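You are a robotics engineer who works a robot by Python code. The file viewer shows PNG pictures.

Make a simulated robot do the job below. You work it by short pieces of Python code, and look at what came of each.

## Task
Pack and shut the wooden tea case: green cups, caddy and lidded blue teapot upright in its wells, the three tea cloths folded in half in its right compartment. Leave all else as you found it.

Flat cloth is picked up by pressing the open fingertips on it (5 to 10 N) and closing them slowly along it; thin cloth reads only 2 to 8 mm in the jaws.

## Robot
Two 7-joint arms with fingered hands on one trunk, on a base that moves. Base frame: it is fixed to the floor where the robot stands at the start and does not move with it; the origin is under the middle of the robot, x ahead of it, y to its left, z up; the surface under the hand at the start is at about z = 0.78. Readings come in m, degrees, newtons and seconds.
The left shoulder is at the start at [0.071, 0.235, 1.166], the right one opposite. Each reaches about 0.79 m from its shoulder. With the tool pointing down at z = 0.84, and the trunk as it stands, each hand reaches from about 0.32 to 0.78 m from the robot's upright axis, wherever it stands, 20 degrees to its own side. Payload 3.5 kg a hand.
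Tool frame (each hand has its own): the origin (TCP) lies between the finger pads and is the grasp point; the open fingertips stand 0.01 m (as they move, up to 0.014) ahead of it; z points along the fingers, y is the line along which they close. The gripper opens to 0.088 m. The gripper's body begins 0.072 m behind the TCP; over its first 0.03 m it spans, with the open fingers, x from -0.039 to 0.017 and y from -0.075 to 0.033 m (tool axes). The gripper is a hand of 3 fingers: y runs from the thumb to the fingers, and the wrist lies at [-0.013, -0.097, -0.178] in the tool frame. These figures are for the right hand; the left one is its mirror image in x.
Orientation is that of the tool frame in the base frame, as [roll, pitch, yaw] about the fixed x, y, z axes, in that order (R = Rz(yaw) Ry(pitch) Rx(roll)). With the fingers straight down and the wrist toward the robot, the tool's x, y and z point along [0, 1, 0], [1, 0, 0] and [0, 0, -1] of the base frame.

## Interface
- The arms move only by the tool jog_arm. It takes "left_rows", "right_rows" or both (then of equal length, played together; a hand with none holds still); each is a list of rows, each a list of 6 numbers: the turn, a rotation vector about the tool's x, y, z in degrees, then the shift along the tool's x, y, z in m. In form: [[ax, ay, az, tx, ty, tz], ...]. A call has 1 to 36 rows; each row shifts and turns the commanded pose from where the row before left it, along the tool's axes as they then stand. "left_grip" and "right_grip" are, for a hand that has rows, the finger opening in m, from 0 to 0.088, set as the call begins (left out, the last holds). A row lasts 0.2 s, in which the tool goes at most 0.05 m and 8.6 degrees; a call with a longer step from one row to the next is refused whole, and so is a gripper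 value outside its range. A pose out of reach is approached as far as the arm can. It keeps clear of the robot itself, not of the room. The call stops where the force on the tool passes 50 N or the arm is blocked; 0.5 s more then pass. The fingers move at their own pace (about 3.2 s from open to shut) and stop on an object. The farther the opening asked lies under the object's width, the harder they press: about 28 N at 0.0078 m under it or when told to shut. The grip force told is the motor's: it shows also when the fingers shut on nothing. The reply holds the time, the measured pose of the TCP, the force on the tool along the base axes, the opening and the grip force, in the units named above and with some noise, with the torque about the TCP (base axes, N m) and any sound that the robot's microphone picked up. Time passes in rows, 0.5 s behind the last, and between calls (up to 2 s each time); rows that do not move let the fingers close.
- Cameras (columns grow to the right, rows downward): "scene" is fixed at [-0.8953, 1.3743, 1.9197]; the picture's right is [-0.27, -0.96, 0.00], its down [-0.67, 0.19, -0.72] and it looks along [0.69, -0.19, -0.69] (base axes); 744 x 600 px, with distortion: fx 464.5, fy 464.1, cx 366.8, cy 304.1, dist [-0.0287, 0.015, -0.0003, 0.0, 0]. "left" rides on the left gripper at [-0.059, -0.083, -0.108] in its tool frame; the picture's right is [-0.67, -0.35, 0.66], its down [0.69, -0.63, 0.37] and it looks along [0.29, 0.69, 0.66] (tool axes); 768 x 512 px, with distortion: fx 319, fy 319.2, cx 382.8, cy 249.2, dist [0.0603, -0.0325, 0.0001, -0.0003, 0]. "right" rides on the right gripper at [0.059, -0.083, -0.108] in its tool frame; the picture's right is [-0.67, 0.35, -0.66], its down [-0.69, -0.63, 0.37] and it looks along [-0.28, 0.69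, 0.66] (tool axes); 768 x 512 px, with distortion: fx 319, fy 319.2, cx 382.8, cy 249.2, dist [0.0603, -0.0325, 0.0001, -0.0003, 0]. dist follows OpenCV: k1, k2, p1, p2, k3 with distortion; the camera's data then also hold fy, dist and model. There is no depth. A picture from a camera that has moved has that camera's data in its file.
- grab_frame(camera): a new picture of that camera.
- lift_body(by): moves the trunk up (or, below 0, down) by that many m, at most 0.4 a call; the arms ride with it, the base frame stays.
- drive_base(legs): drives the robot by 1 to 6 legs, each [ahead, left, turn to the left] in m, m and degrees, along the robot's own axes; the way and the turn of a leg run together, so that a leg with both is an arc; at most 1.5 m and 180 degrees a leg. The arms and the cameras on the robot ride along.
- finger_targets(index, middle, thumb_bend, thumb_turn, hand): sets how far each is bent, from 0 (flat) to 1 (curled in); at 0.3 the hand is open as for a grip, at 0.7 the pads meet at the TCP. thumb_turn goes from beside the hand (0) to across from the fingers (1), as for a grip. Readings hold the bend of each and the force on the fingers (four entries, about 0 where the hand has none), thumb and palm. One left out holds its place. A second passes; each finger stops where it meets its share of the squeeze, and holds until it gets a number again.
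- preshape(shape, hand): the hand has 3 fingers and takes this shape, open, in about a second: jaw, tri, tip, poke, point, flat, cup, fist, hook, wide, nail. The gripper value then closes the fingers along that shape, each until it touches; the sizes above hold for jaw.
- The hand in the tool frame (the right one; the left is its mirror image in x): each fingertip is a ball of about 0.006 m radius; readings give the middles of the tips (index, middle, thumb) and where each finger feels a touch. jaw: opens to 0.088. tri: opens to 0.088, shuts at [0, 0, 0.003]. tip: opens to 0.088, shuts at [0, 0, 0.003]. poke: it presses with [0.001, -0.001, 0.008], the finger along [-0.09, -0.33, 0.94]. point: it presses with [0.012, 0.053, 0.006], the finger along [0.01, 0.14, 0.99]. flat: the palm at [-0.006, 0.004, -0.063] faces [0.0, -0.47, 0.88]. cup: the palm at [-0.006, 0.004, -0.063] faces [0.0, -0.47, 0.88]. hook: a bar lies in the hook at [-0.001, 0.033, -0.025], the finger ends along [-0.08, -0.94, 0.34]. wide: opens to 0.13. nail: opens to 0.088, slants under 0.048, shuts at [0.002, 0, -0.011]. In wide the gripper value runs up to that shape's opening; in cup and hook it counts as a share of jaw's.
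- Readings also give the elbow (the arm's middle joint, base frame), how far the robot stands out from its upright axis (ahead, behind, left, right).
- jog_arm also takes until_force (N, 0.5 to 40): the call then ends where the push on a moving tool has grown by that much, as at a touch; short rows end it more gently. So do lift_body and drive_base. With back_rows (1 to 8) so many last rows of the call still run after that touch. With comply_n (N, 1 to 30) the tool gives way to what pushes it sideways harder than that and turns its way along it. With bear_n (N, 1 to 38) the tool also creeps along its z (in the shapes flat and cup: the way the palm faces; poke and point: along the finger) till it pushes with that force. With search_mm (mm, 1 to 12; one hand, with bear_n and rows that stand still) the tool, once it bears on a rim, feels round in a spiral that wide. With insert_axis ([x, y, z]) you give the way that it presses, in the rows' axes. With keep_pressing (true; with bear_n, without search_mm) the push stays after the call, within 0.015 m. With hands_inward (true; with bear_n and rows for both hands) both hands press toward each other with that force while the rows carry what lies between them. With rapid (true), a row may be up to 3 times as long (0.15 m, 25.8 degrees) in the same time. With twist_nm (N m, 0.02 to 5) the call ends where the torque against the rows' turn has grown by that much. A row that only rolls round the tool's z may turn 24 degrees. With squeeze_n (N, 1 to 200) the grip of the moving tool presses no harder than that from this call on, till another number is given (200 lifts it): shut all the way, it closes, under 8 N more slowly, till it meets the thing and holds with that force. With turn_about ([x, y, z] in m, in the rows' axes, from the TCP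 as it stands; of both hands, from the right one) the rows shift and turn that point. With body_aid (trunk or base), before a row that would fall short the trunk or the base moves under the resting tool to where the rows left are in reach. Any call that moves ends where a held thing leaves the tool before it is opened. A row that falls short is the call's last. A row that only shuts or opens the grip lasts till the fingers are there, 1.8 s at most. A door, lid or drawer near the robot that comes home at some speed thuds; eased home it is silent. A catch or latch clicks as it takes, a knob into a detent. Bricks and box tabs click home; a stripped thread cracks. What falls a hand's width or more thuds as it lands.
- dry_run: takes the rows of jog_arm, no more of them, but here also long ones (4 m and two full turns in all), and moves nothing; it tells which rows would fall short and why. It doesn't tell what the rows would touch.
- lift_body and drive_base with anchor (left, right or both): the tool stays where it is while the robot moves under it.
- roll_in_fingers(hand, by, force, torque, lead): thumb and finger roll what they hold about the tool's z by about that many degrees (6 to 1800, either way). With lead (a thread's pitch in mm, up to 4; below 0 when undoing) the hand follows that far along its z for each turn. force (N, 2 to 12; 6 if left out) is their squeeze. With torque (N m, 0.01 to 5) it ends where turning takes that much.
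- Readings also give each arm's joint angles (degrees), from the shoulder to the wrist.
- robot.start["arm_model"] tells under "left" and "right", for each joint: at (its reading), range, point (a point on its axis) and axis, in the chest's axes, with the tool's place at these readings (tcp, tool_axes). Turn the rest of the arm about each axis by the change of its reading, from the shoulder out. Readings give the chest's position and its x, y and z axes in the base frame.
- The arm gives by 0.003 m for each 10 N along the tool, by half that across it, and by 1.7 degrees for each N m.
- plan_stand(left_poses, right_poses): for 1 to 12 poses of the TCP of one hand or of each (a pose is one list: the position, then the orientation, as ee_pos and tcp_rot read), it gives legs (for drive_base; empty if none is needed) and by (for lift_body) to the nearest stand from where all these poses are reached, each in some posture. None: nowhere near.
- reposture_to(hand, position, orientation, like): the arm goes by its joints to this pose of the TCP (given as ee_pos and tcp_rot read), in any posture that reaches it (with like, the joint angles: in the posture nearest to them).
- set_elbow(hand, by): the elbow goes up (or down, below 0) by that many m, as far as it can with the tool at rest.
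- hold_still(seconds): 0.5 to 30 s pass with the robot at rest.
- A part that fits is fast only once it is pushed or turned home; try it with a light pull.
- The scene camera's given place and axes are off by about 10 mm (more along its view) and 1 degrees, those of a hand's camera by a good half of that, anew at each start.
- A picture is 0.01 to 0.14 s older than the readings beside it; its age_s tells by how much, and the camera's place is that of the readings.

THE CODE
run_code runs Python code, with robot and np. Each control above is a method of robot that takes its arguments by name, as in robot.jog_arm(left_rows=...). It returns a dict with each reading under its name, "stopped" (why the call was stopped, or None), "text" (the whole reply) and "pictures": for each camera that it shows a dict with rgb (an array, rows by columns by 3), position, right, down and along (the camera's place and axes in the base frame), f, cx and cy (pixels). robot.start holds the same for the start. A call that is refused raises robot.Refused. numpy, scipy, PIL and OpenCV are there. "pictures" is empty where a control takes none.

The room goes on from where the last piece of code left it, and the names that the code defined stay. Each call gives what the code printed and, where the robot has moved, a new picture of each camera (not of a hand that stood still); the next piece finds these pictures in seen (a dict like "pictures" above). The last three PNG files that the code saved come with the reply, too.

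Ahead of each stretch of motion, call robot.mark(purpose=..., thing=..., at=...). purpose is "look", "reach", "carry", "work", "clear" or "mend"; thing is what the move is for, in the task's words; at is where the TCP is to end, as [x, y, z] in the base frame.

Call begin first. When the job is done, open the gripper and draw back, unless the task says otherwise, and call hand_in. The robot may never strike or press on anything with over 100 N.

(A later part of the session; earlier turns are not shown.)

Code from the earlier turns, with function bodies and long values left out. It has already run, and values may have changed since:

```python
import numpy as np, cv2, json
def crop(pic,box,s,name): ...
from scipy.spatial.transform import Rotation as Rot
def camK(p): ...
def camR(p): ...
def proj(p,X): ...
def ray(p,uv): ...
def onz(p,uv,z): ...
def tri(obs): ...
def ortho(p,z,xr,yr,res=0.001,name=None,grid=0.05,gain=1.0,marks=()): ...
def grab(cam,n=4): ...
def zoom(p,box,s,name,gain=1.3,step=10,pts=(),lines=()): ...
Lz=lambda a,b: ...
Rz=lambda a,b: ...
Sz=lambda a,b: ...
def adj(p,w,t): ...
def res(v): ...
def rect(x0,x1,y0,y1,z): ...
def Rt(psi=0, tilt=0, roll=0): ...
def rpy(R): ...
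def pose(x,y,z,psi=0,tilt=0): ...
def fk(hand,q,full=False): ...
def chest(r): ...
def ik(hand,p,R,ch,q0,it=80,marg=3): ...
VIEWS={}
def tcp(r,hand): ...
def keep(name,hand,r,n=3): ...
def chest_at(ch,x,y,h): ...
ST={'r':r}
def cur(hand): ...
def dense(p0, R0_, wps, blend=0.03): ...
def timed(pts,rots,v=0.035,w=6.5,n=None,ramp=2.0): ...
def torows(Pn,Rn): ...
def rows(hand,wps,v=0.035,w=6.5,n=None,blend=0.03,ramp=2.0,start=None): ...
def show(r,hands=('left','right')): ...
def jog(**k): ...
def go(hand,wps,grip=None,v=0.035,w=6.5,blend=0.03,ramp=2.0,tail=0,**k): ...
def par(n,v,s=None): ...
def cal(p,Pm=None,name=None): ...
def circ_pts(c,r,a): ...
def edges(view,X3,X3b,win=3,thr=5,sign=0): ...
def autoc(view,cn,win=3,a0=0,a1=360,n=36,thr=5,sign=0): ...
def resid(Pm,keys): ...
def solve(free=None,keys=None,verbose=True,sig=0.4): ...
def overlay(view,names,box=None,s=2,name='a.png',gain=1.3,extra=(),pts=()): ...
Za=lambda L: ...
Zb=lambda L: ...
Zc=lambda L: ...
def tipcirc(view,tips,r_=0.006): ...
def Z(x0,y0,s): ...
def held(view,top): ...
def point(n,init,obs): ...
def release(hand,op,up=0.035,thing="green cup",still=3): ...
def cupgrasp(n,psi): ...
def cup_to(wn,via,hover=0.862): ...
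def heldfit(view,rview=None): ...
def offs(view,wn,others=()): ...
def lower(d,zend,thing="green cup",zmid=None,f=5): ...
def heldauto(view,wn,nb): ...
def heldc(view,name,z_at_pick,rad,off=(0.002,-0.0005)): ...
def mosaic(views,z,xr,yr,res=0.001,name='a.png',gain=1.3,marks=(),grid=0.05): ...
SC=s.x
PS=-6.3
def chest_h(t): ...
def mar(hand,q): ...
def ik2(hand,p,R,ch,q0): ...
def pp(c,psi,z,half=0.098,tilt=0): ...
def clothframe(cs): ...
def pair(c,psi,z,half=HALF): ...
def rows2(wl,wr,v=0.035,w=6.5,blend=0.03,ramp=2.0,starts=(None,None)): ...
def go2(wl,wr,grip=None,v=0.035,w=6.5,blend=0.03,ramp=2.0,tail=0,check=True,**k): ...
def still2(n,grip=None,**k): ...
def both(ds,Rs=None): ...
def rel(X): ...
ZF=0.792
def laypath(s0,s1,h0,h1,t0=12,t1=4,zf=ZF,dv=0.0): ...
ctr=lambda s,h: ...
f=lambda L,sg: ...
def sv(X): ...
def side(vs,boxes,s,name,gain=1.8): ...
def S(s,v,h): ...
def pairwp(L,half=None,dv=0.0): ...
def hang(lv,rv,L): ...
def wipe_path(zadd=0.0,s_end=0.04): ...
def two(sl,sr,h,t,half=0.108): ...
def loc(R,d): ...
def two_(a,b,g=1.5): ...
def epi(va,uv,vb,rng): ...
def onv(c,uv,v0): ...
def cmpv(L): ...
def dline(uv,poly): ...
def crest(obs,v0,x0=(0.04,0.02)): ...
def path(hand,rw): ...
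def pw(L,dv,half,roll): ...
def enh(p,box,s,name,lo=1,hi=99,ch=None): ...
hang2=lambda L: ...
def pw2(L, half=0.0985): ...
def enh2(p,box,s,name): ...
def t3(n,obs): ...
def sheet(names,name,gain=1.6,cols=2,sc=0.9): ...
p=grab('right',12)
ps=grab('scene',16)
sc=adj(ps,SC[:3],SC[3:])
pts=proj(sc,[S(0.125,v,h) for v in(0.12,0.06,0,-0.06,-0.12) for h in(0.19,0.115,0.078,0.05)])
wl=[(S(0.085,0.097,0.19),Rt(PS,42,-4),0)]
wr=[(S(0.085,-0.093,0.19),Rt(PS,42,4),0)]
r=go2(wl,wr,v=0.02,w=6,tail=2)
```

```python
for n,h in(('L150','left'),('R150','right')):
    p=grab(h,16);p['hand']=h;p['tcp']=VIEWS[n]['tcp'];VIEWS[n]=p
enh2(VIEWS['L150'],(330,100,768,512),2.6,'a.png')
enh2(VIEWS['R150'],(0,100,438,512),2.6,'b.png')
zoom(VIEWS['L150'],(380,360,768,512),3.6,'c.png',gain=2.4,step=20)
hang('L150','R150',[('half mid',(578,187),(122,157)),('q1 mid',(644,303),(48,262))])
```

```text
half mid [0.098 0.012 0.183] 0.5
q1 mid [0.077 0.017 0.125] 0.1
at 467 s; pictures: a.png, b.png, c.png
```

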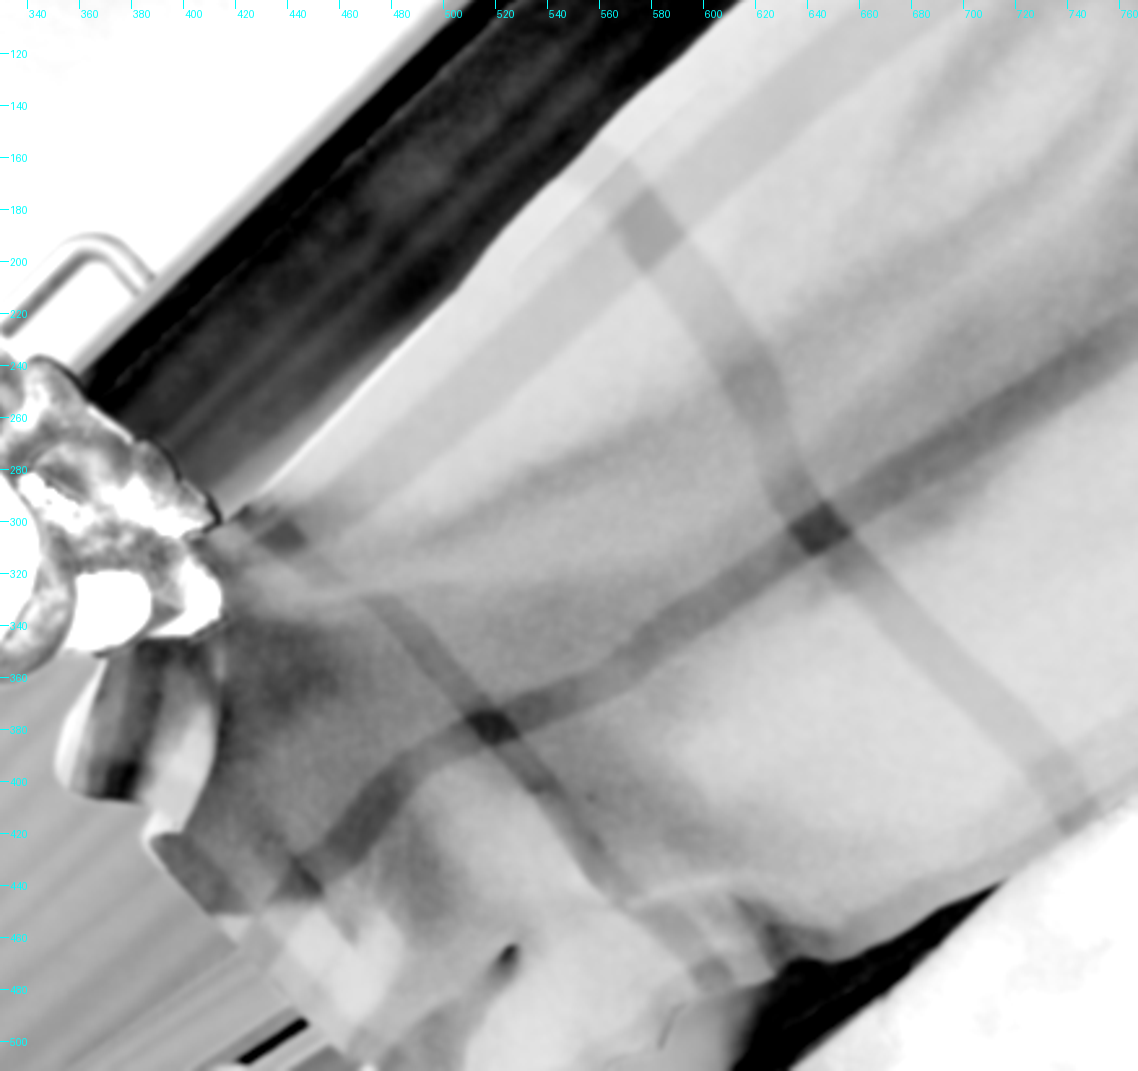

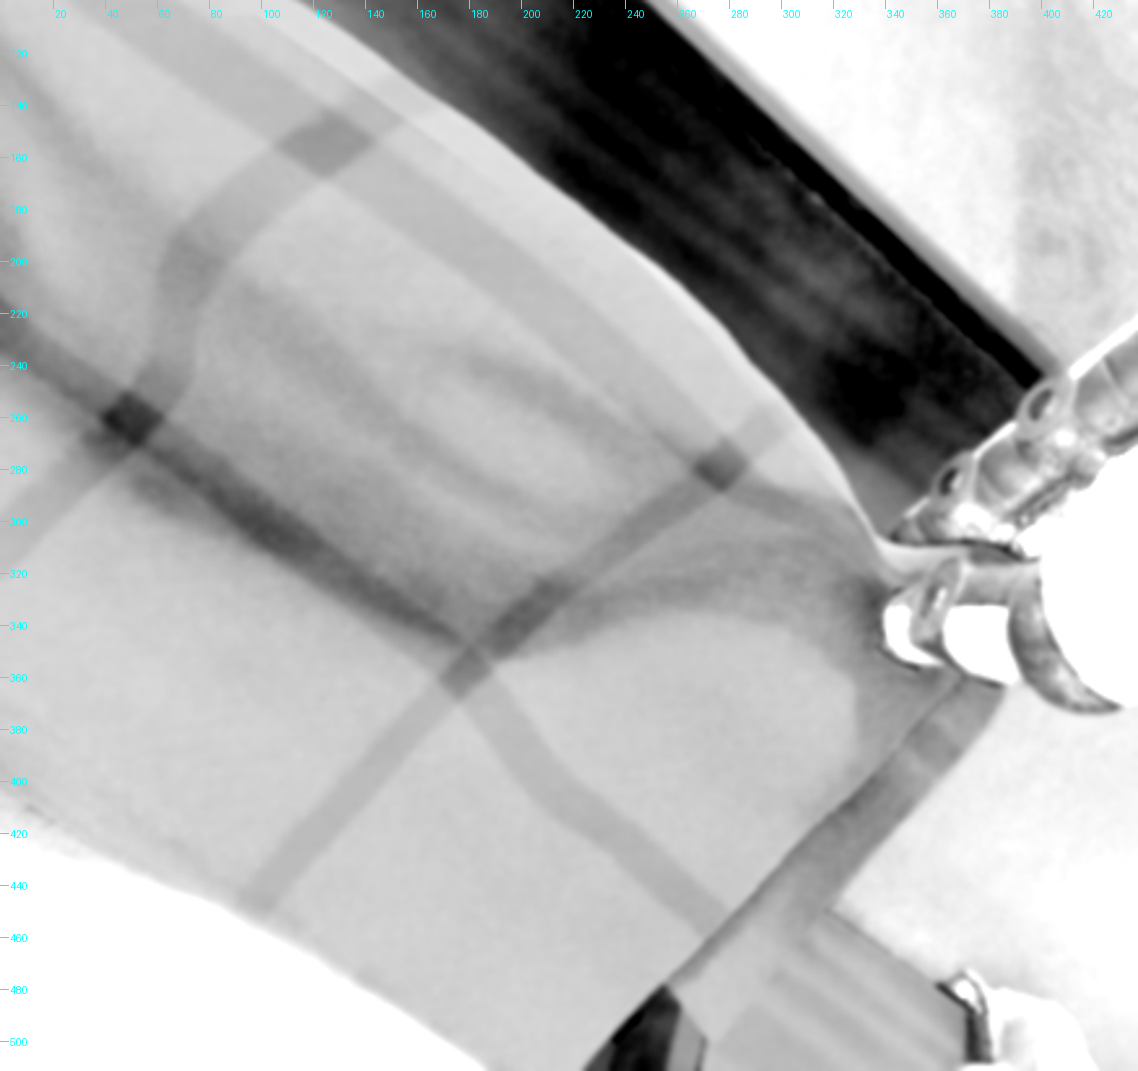

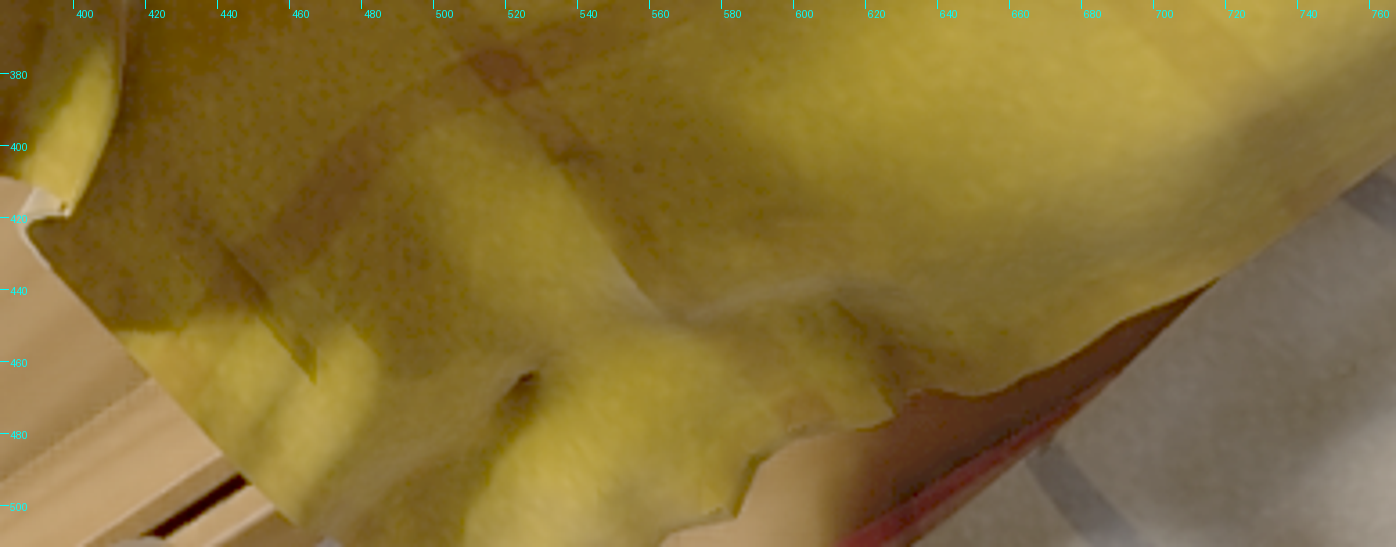

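```python
cl=cal('L150');cr=cal('R150')
for v0 in(-0.11,-0.115,-0.12,-0.125,-0.13):
    a,b=onv(cr,(368,391),v0),onv(cr,(272,500),v0);c=onv(cr,(275,458),v0)
    print(v0,'rear q3',a,'rear corner',b,round(float(np.linalg.norm(a-b)),4),'front q1 edge',c)
def onsph(c,uv,X,d):
    r_=ray(c,uv)[0];r_=r_/np.linalg.norm(r_);o=np.array(c['position']);b=(X-o)@r_;q=b*b-((X-o)@(X-o)-d*d)
    q=max(q,0)**.5;return [sv(o+(b+s*q)*r_) for s in(-1,1)]
Q=S(0.077,0.017,0.125)
print('border mid',onsph(cl,(745,413),Q,0.060),onv(cl,(745,413),0.021))
print('q1 left',onsph(cl,(518,378),Q,0.061))
print('q1 right',onsph(cr,(178,360),Q,0.062))
H=S(0.098,0.012,0.183)
print('half left',onsph(cl,(437,306),H,0.0625),'half right',onsph(cr,(276,279),H,0.0625))
for v0 in(0.125,0.13,0.135,0.14): print(v0,'rear left edge top',onv(cl,(388,423),v0),'q3',onv(cl,(430,460),v0),'low',onv(cl,(463,505),v0),'front q1 x border',onv(cl,(445,438),v0))
```

```text
-0.11 rear q3 [ 0.098 -0.11   0.171] rear corner [ 0.102 -0.11   0.113] 0.0581 front q1 edge [ 0.077 -0.11   0.107]
-0.115 rear q3 [ 0.089 -0.115  0.167] rear corner [ 0.093 -0.115  0.104] 0.0631 front q1 edge [ 0.066 -0.115  0.098]
-0.12 rear q3 [ 0.08  -0.12   0.162] rear corner [ 0.084 -0.12   0.096] 0.0661 front q1 edge [ 0.055 -0.12   0.089]
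-0.125 rear q3 [ 0.07  -0.125  0.158] rear corner [ 0.075 -0.125  0.087] 0.0712 front q1 edge [ 0.044 -0.125  0.08 ]
-0.13 rear q3 [ 0.061 -0.13   0.154] rear corner [ 0.066 -0.13   0.079] 0.0752 front q1 edge [ 0.033 -0.13   0.071]
border mid [array([0.136, 0.029, 0.127]), array([0.08 , 0.016, 0.065])] [0.1   0.021 0.088]
q1 left [array([0.1  , 0.07 , 0.143]), array([0.067, 0.077, 0.123])]
q1 right [array([ 0.081, -0.045,  0.124]), array([ 0.077, -0.045,  0.121])]
half left [array([0.124, 0.069, 0.189]), array([0.099, 0.074, 0.183])] half right [array([ 0.101, -0.051,  0.184]), array([ 0.101, -0.051,  0.184])]
0.125 rear left edge top [0.097 0.125 0.157] q3 [0.093 0.125 0.131] low [0.098 0.125 0.111] front q1 x border [0.07  0.125 0.121]
0.13 rear left edge top [0.089 0.13  0.153] q3 [0.085 0.13  0.126] low [0.09  0.13  0.104] front q1 x border [0.061 0.13  0.115]
0.135 rear left edge top [0.082 0.135 0.15 ] q3 [0.077 0.135 0.121] low [0.082 0.135 0.098] front q1 x border [0.051 0.135 0.109]
0.14 rear left edge top [0.074 0.14  0.146] q3 [0.069 0.14  0.115] low [0.075 0.14  0.091] front q1 x border [0.042 0.14  0.102]
at 467 s; pictures: none, as the robot has not moved
```

```python
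def pw3(L,D=0.19):
    # (s,vc,h,tilt,blend,ds,dh): hands turn with the line between them
    wl,wr=[],[]
    for s,vc,h,tl,bl,ds,dh in L:
        dv=np.sqrt(D*D-ds*ds-dh*dh);yaw=np.degrees(np.arctan2(ds,dv));ro=np.degrees(np.arcsin(dh/D))
        def RR(r0): return Rot.from_euler('z',PS+yaw,degrees=True).as_matrix()@Rot.from_euler('x',ro,degrees=True).as_matrix()@Rt(0,tl,r0)
        wl.append((S(s+ds/2,vc+dv/2,h+dh/2),RR(-4),bl));wr.append((S(s-ds/2,vc-dv/2,h-dh/2),RR(4),bl))
    return wl,wr
A=[(0.026,-0.022,0.185,28,0.02,0,0.024),(0.026,-0.022,0.112,28,0,0,0.024)]
B=[(0.028,-0.022,0.105,28,0.008,0,0.024),(0.098,-0.014,0.042,28,0.015,0.004,0.022),(0.122,-0.01,0.027,28,0,0.024,0)]
wl,wr=pw3(A+B);a,b=rows2(wl,wr,0.02,6);print(len(a),robot.dry_run(left_rows=a,right_rows=b)['text'])
robot.mark(purpose='carry',thing='yellow tea cloth',at=list(map(float,wl[-1][0])))
wl,wr=pw3(A)
r=go2(wl,wr,v=0.015,w=5,tail=1)
keep('L151','left',r,8);keep('R151','right',r,8)
zoom(VIEWS['L151'],(330,100,768,512),2.6,'a.png',gain=1.8,step=20)
zoom(VIEWS['R151'],(0,100,438,512),2.6,'b.png',gain=1.8,step=20)
```

```text
16 every row is in reach
left fingertips at the last pose, as now bent (base frame): [[0.736, -0.105, 0.818], [0.735, -0.088, 0.815], [0.729, -0.098, 0.812]]
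right fingertips at the last pose, as now bent (base frame): [[0.741, -0.282, 0.818], [0.741, -0.298, 0.815], [0.732, -0.288, 0.811]]
t 470.1 stopped: None
left pos [0.8395, -0.1202, 0.9154] rot [152.2, -3.7, 81.6] F [1.1, -0.3, -0.1] T [0.24, 0.19, -0.08] open 0.0 gf 9.9 ff [0.0, 0.1, 0.0, 0.1, 0.0, 0.0] q [73.0, 11.8, -50.9, 51.3, 15.7, -59.9, 79.5] el [0.477, 0.124, 1.046]
right pos [0.8196, -0.3087, 0.8921] rot [151.5, -10.6, 85.6] F [0.4, 1.6, -0.1] T [0.04, 0.28, -0.13] open 0.0 gf 9.7 ff [0.0, 0.1, 0.1, 0.1, 0.0, 0.0] q [52.4, 28.4, -27.8, 67.0, 23.9, -42.4, 56.1] el [0.367, -0.405, 0.986]
  >> left joints allow a turn about the tool's z of: [40.0, -30.0]
  >> right joints allow a turn about the tool's z of: [90.0, -20.0]
at 470 s; pictures: scene, right, left, a.png, b.png
```

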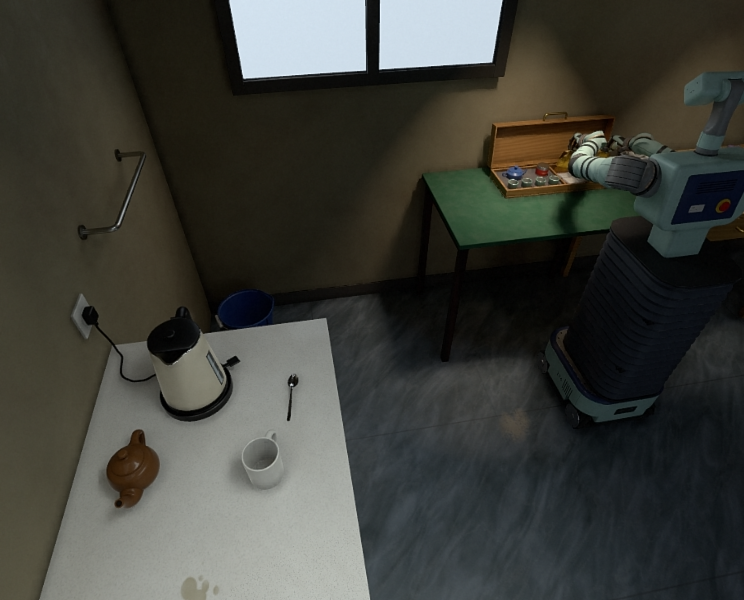

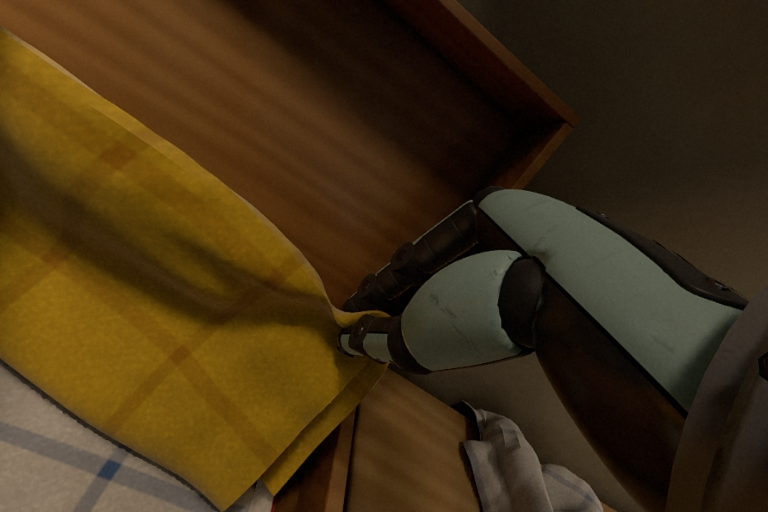

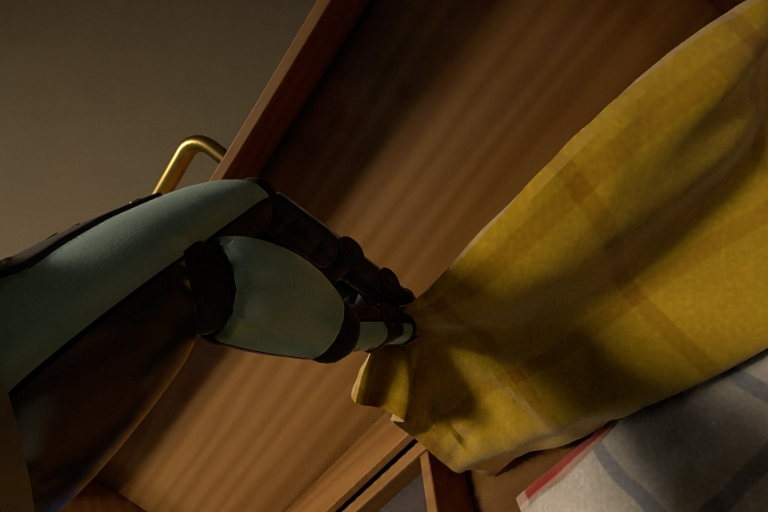

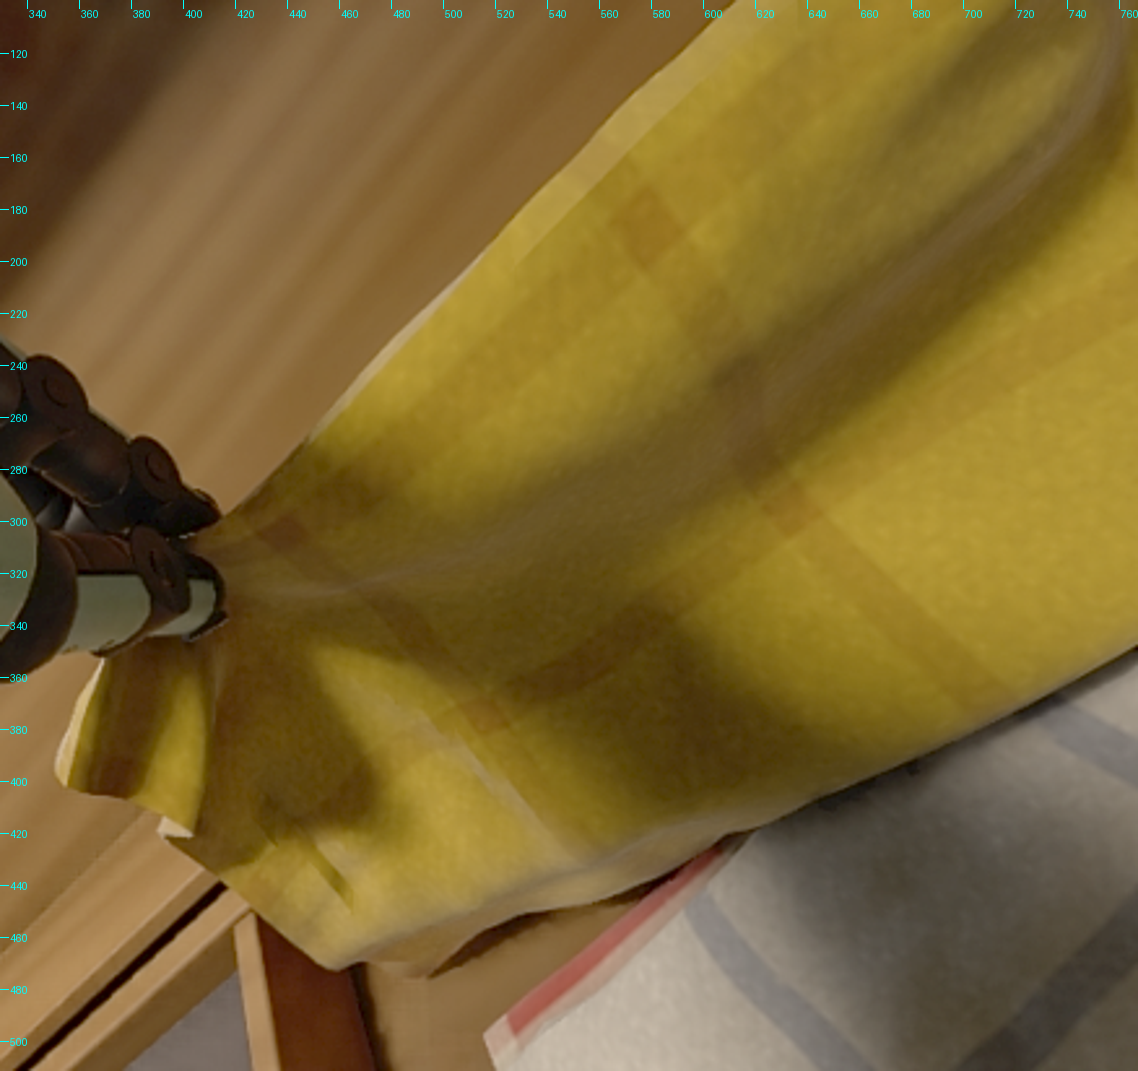

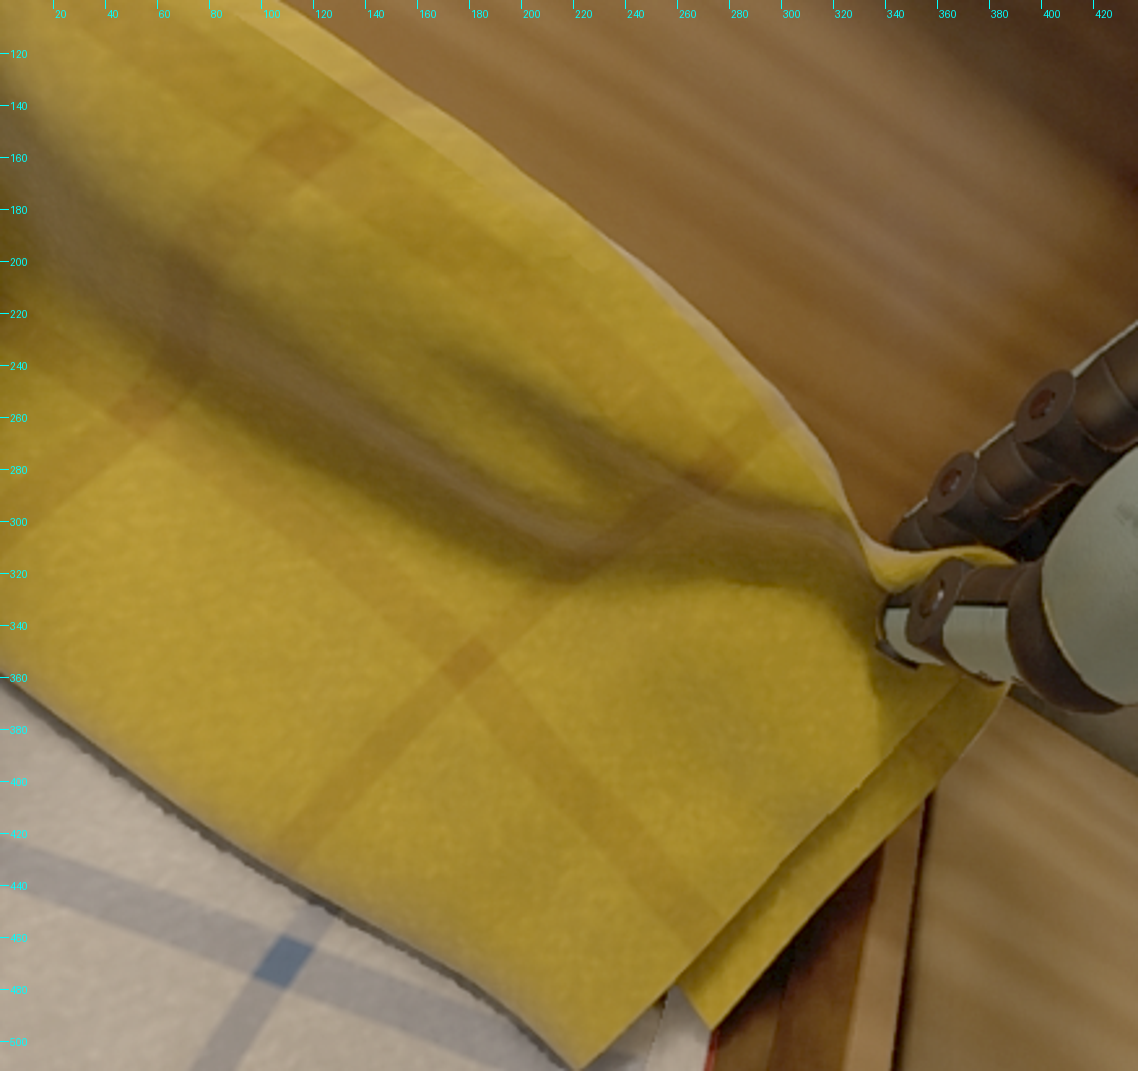

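```python
cl=cal('L151');cr=cal('R151')
hang('L151','R151',[('half mid',(578,187),(117,157)),('q1 mid',(635,295),(52,258))])
for uv in[(222,510),(110,438),(10,366)]: print('R bend',[sv(onz(cr,uv,ZF+h)[0]) for h in(0.01,0.016)])
for uv in[(760,352),(715,376),(640,408),(560,440),(495,474),(460,472)]: print('L bend',[sv(onz(cl,uv,ZF+h)[0]) for h in(0.003,0.014,0.03)])
for v0 in(-0.115,-0.12,-0.125,-0.13,-0.135):
    a,b=onv(cr,(368,389),v0),onv(cr,(274,495),v0);c=onv(cr,(272,456),v0)
    print(v0,'rear q3',a,'rear corner',b,round(float(np.linalg.norm(a-b)),4),'front q1 edge',c)
ps=grab('scene',16);sc=adj(ps,SC[:3],SC[3:])
zoom(ps,(540,125,620,195),14,'a.png',gain=1.5,step=10)
zoom(VIEWS['L151'],(380,360,660,512),4.6,'c.png',gain=2.0,step=20)
```

```text
half mid [ 0.039 -0.012  0.108] 0.5
q1 mid [0.03 0.   0.05] 0.5
R bend [array([ 0.061, -0.112,  0.01 ]), array([ 0.064, -0.111,  0.016])]
R bend [array([ 0.055, -0.059,  0.01 ]), array([ 0.058, -0.059,  0.016])]
R bend [array([ 0.048, -0.011,  0.01 ]), array([ 0.051, -0.014,  0.016])]
L bend [array([ 0.045, -0.014,  0.003]), array([ 0.051, -0.012,  0.014]), array([ 0.061, -0.009,  0.03 ])]
L bend [array([0.042, 0.004, 0.003]), array([0.048, 0.005, 0.014]), array([0.058, 0.006, 0.03 ])]
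L bend [array([0.034, 0.035, 0.003]), array([0.042, 0.034, 0.014]), array([0.052, 0.032, 0.03 ])]
L bend [array([0.024, 0.076, 0.003]), array([0.032, 0.072, 0.014]), array([0.044, 0.067, 0.03 ])]
L bend [array([0.017, 0.121, 0.003]), array([0.026, 0.114, 0.014]), array([0.038, 0.104, 0.03 ])]
L bend [array([0.002, 0.145, 0.003]), array([0.012, 0.137, 0.014]), array([0.026, 0.125, 0.03 ])]
-0.115 rear q3 [ 0.075 -0.115  0.11 ] rear corner [ 0.078 -0.115  0.059] 0.0511 front q1 edge [ 0.055 -0.115  0.042]
-0.12 rear q3 [ 0.066 -0.12   0.102] rear corner [ 0.069 -0.12   0.044] 0.0581 front q1 edge [ 0.043 -0.12   0.024]
-0.125 rear q3 [ 0.056 -0.125  0.094] rear corner [ 0.059 -0.125  0.029] 0.0651 front q1 edge [ 0.03  -0.125  0.007]
-0.13 rear q3 [ 0.047 -0.13   0.086] rear corner [ 0.05  -0.13   0.014] 0.0721 front q1 edge [ 0.018 -0.13  -0.01 ]
-0.135 rear q3 [ 0.037 -0.135  0.078] rear corner [ 0.041 -0.135 -0.001] 0.0791 front q1 edge [ 0.005 -0.135 -0.028]
at 470 s; pictures: a.png, c.png
```

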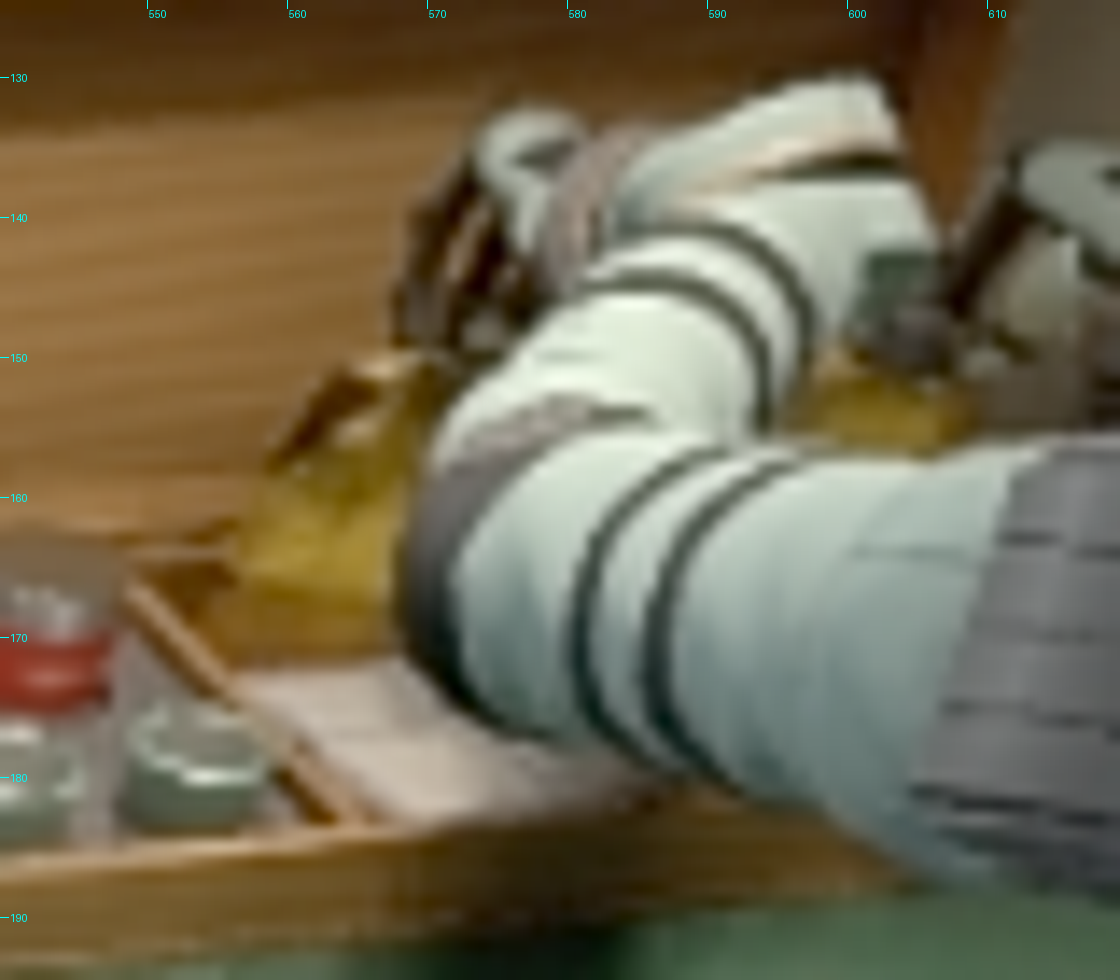

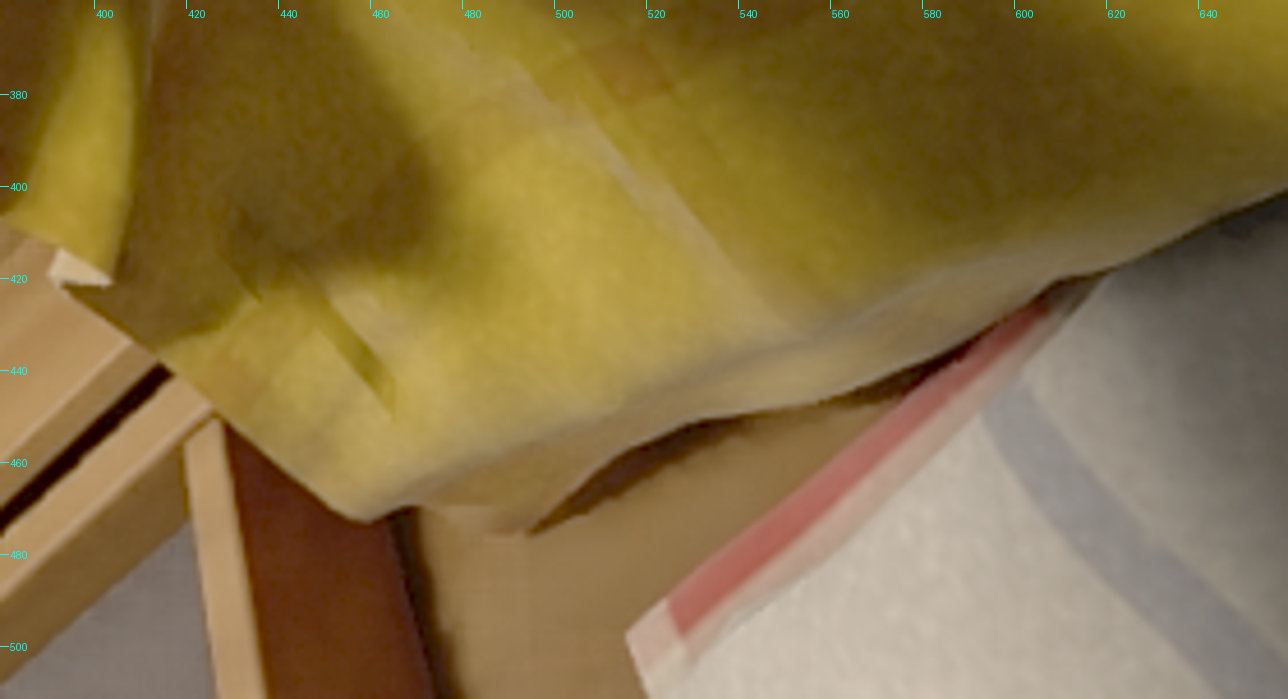

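```python
def LR(sl,hl,sr,hr,vc,tl,bl): return ((sl+sr)/2,vc,(hl+hr)/2,tl,bl,sl-sr,hl-hr)
B1=[LR(0.026,0.121,0.009,0.098,-0.022,30,0.004),LR(0.032,0.107,0.012,0.085,-0.022,30,0.006),LR(0.06,0.078,0.048,0.068,-0.019,28,0.01),LR(0.095,0.047,0.083,0.045,-0.015,25,0.012),LR(0.119,0.03,0.112,0.031,-0.012,22,0)]
wl,wr=pw3(B1)
r=go2(wl,wr,v=0.011,w=4,tail=1)
keep('L152','left',r,8);keep('R152','right',r,8)
zoom(VIEWS['L152'],(0,0,768,512),1.7,'a.png',gain=1.8,step=50)
zoom(VIEWS['R152'],(0,0,768,512),1.7,'b.png',gain=1.8,step=50)
```

```text
t 473.9 stopped: None
left pos [0.7481, -0.0996, 0.8225] rot [158.1, 4.1, 84.8] F [0.7, -3.3, -0.2] T [0.48, -0.02, 0.24] open 0.0 gf 10.2 ff [0.0, 0.1, 0.1, 0.1, 0.0, 0.0] q [54.1, 15.5, -49.7, 73.5, 12.1, -70.6, 91.0] el [0.433, 0.177, 0.963]
right pos [0.7351, -0.2891, 0.823] rot [158.1, -3.3, 87.5] F [0.5, 1.6, -0.1] T [0.11, 0.08, -0.03] open 0.0 gf 10.2 ff [0.1, 0.0, 0.1, 0.0, 0.1, 0.0] q [39.4, 29.2, -30.0, 84.0, 20.9, -54.6, 58.7] el [0.313, -0.418, 0.939]
  >> left joints allow a turn about the tool's z of: [60.0, -70.0]
  >> right joints allow a turn about the tool's z of: [120.0, -40.0]
at 474 s; pictures: scene, right, left, a.png, b.png
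```

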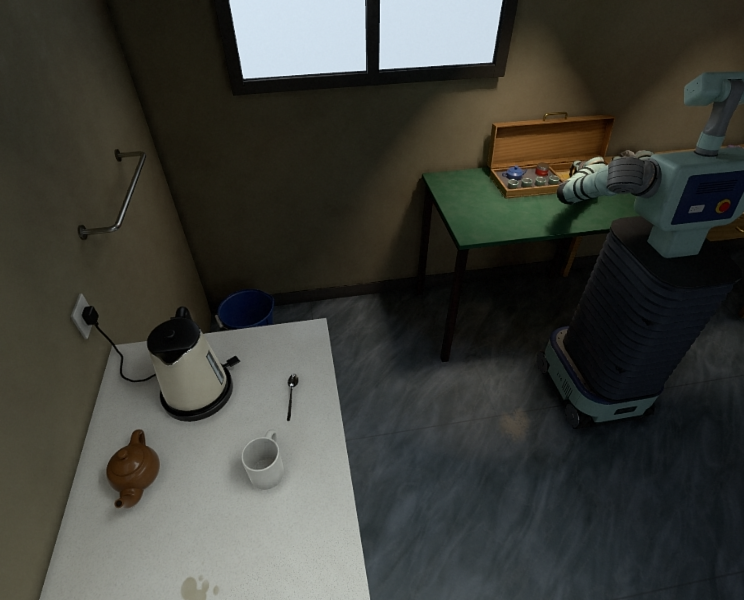

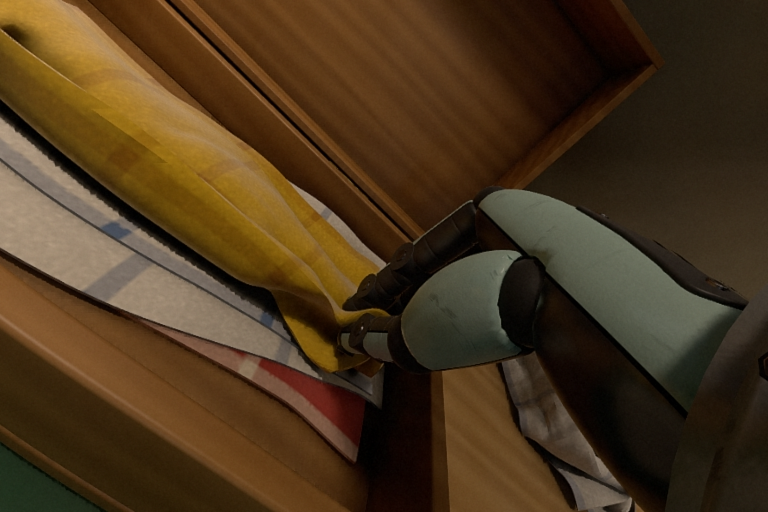

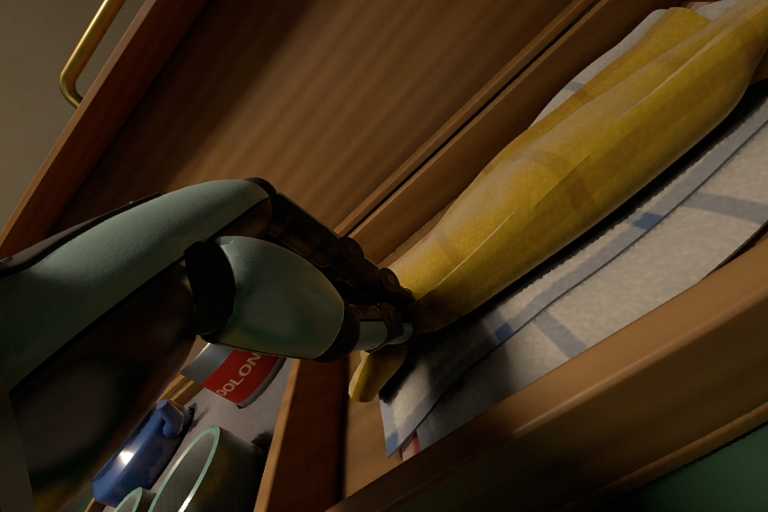

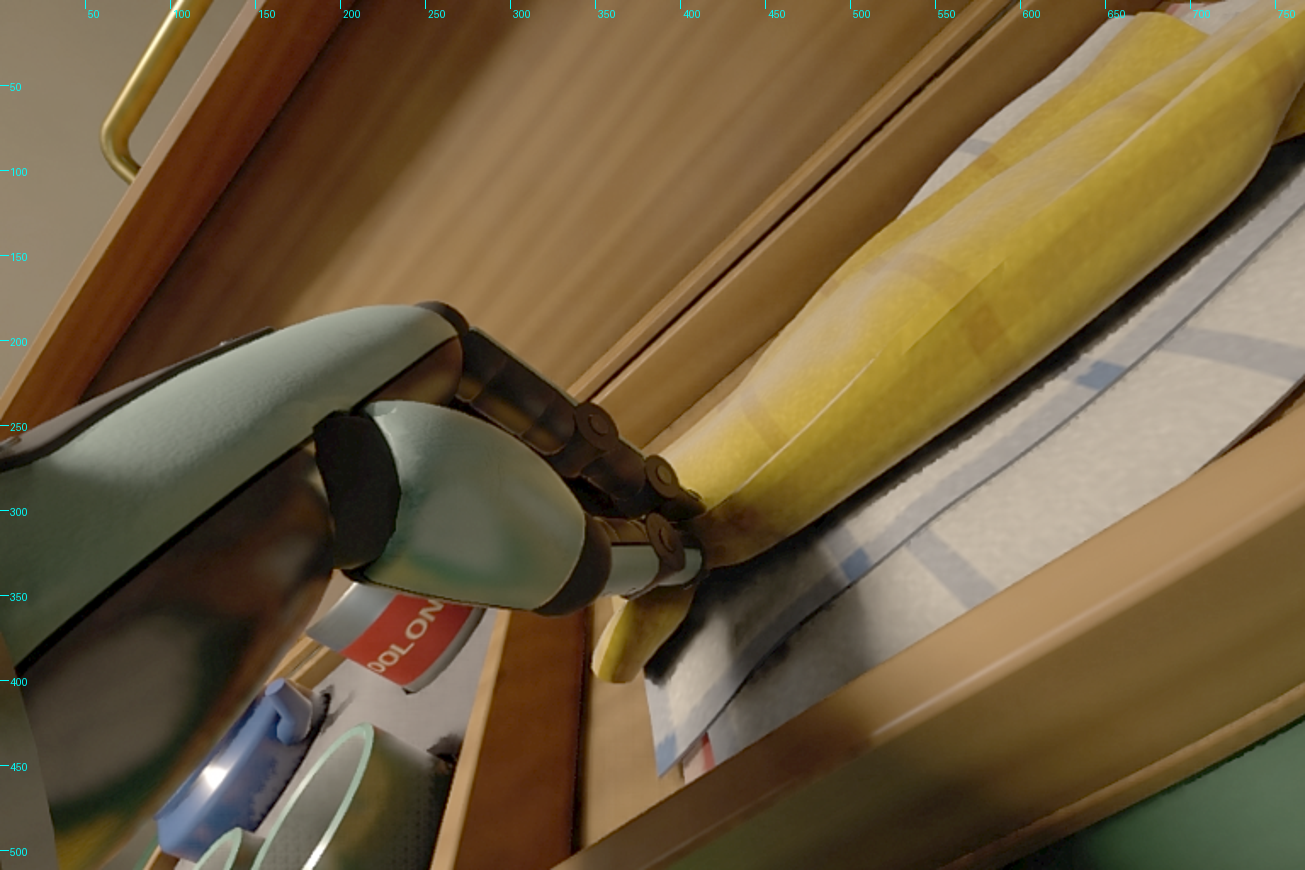

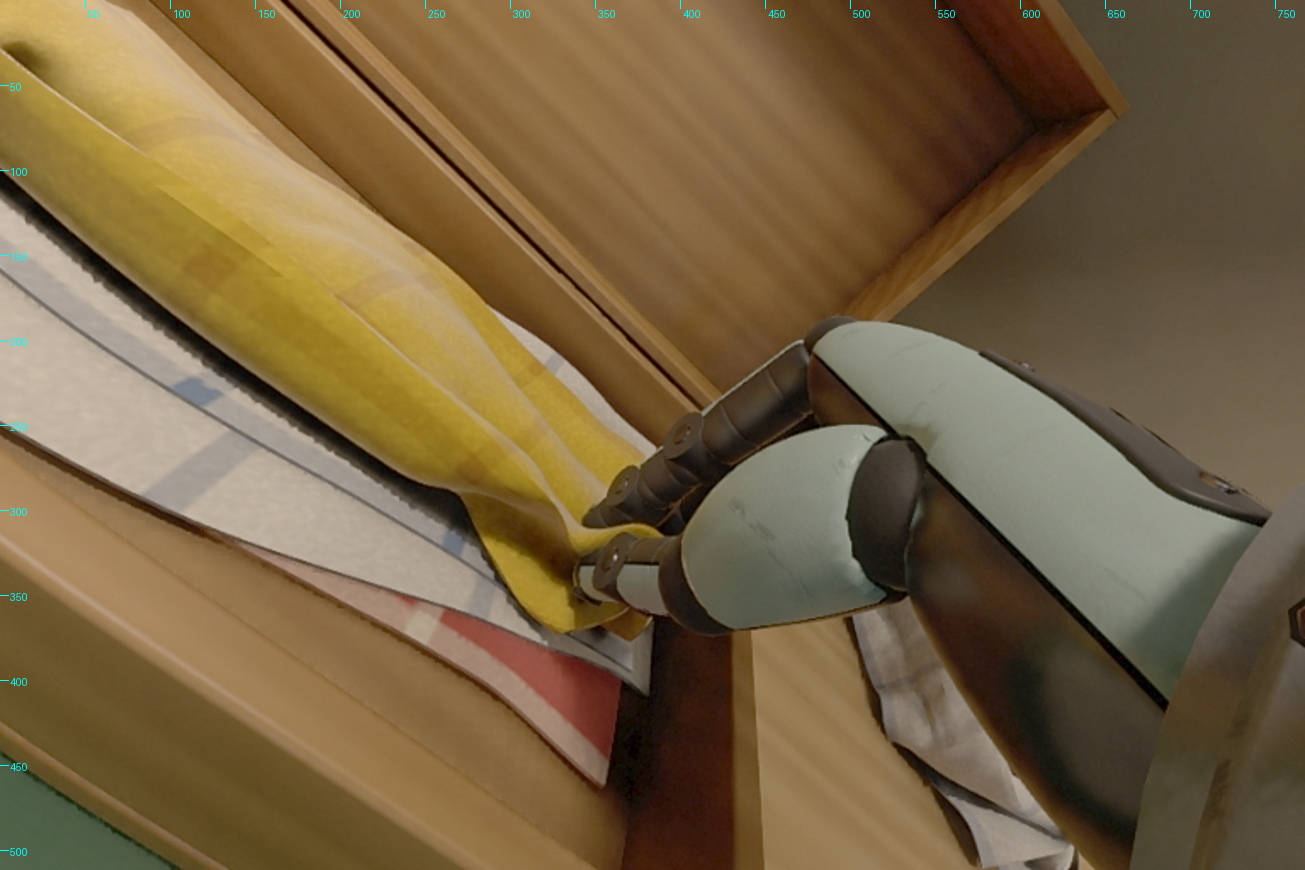

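```python
for n,h in(('L152','left'),('R152','right')):
    p=grab(h,16);p['hand']=h;p['tcp']=VIEWS[n]['tcp'];VIEWS[n]=p
zoom(VIEWS['L152'],(370,0,768,350),3.2,'a.png',gain=1.5,step=20)
zoom(VIEWS['R152'],(0,0,400,390),3.0,'b.png',gain=1.5,step=20)
enh2(VIEWS['R152'],(0,0,400,390),3.0,'c.png')
```

```text
at 474 s; pictures: a.png, b.png, c.png
```

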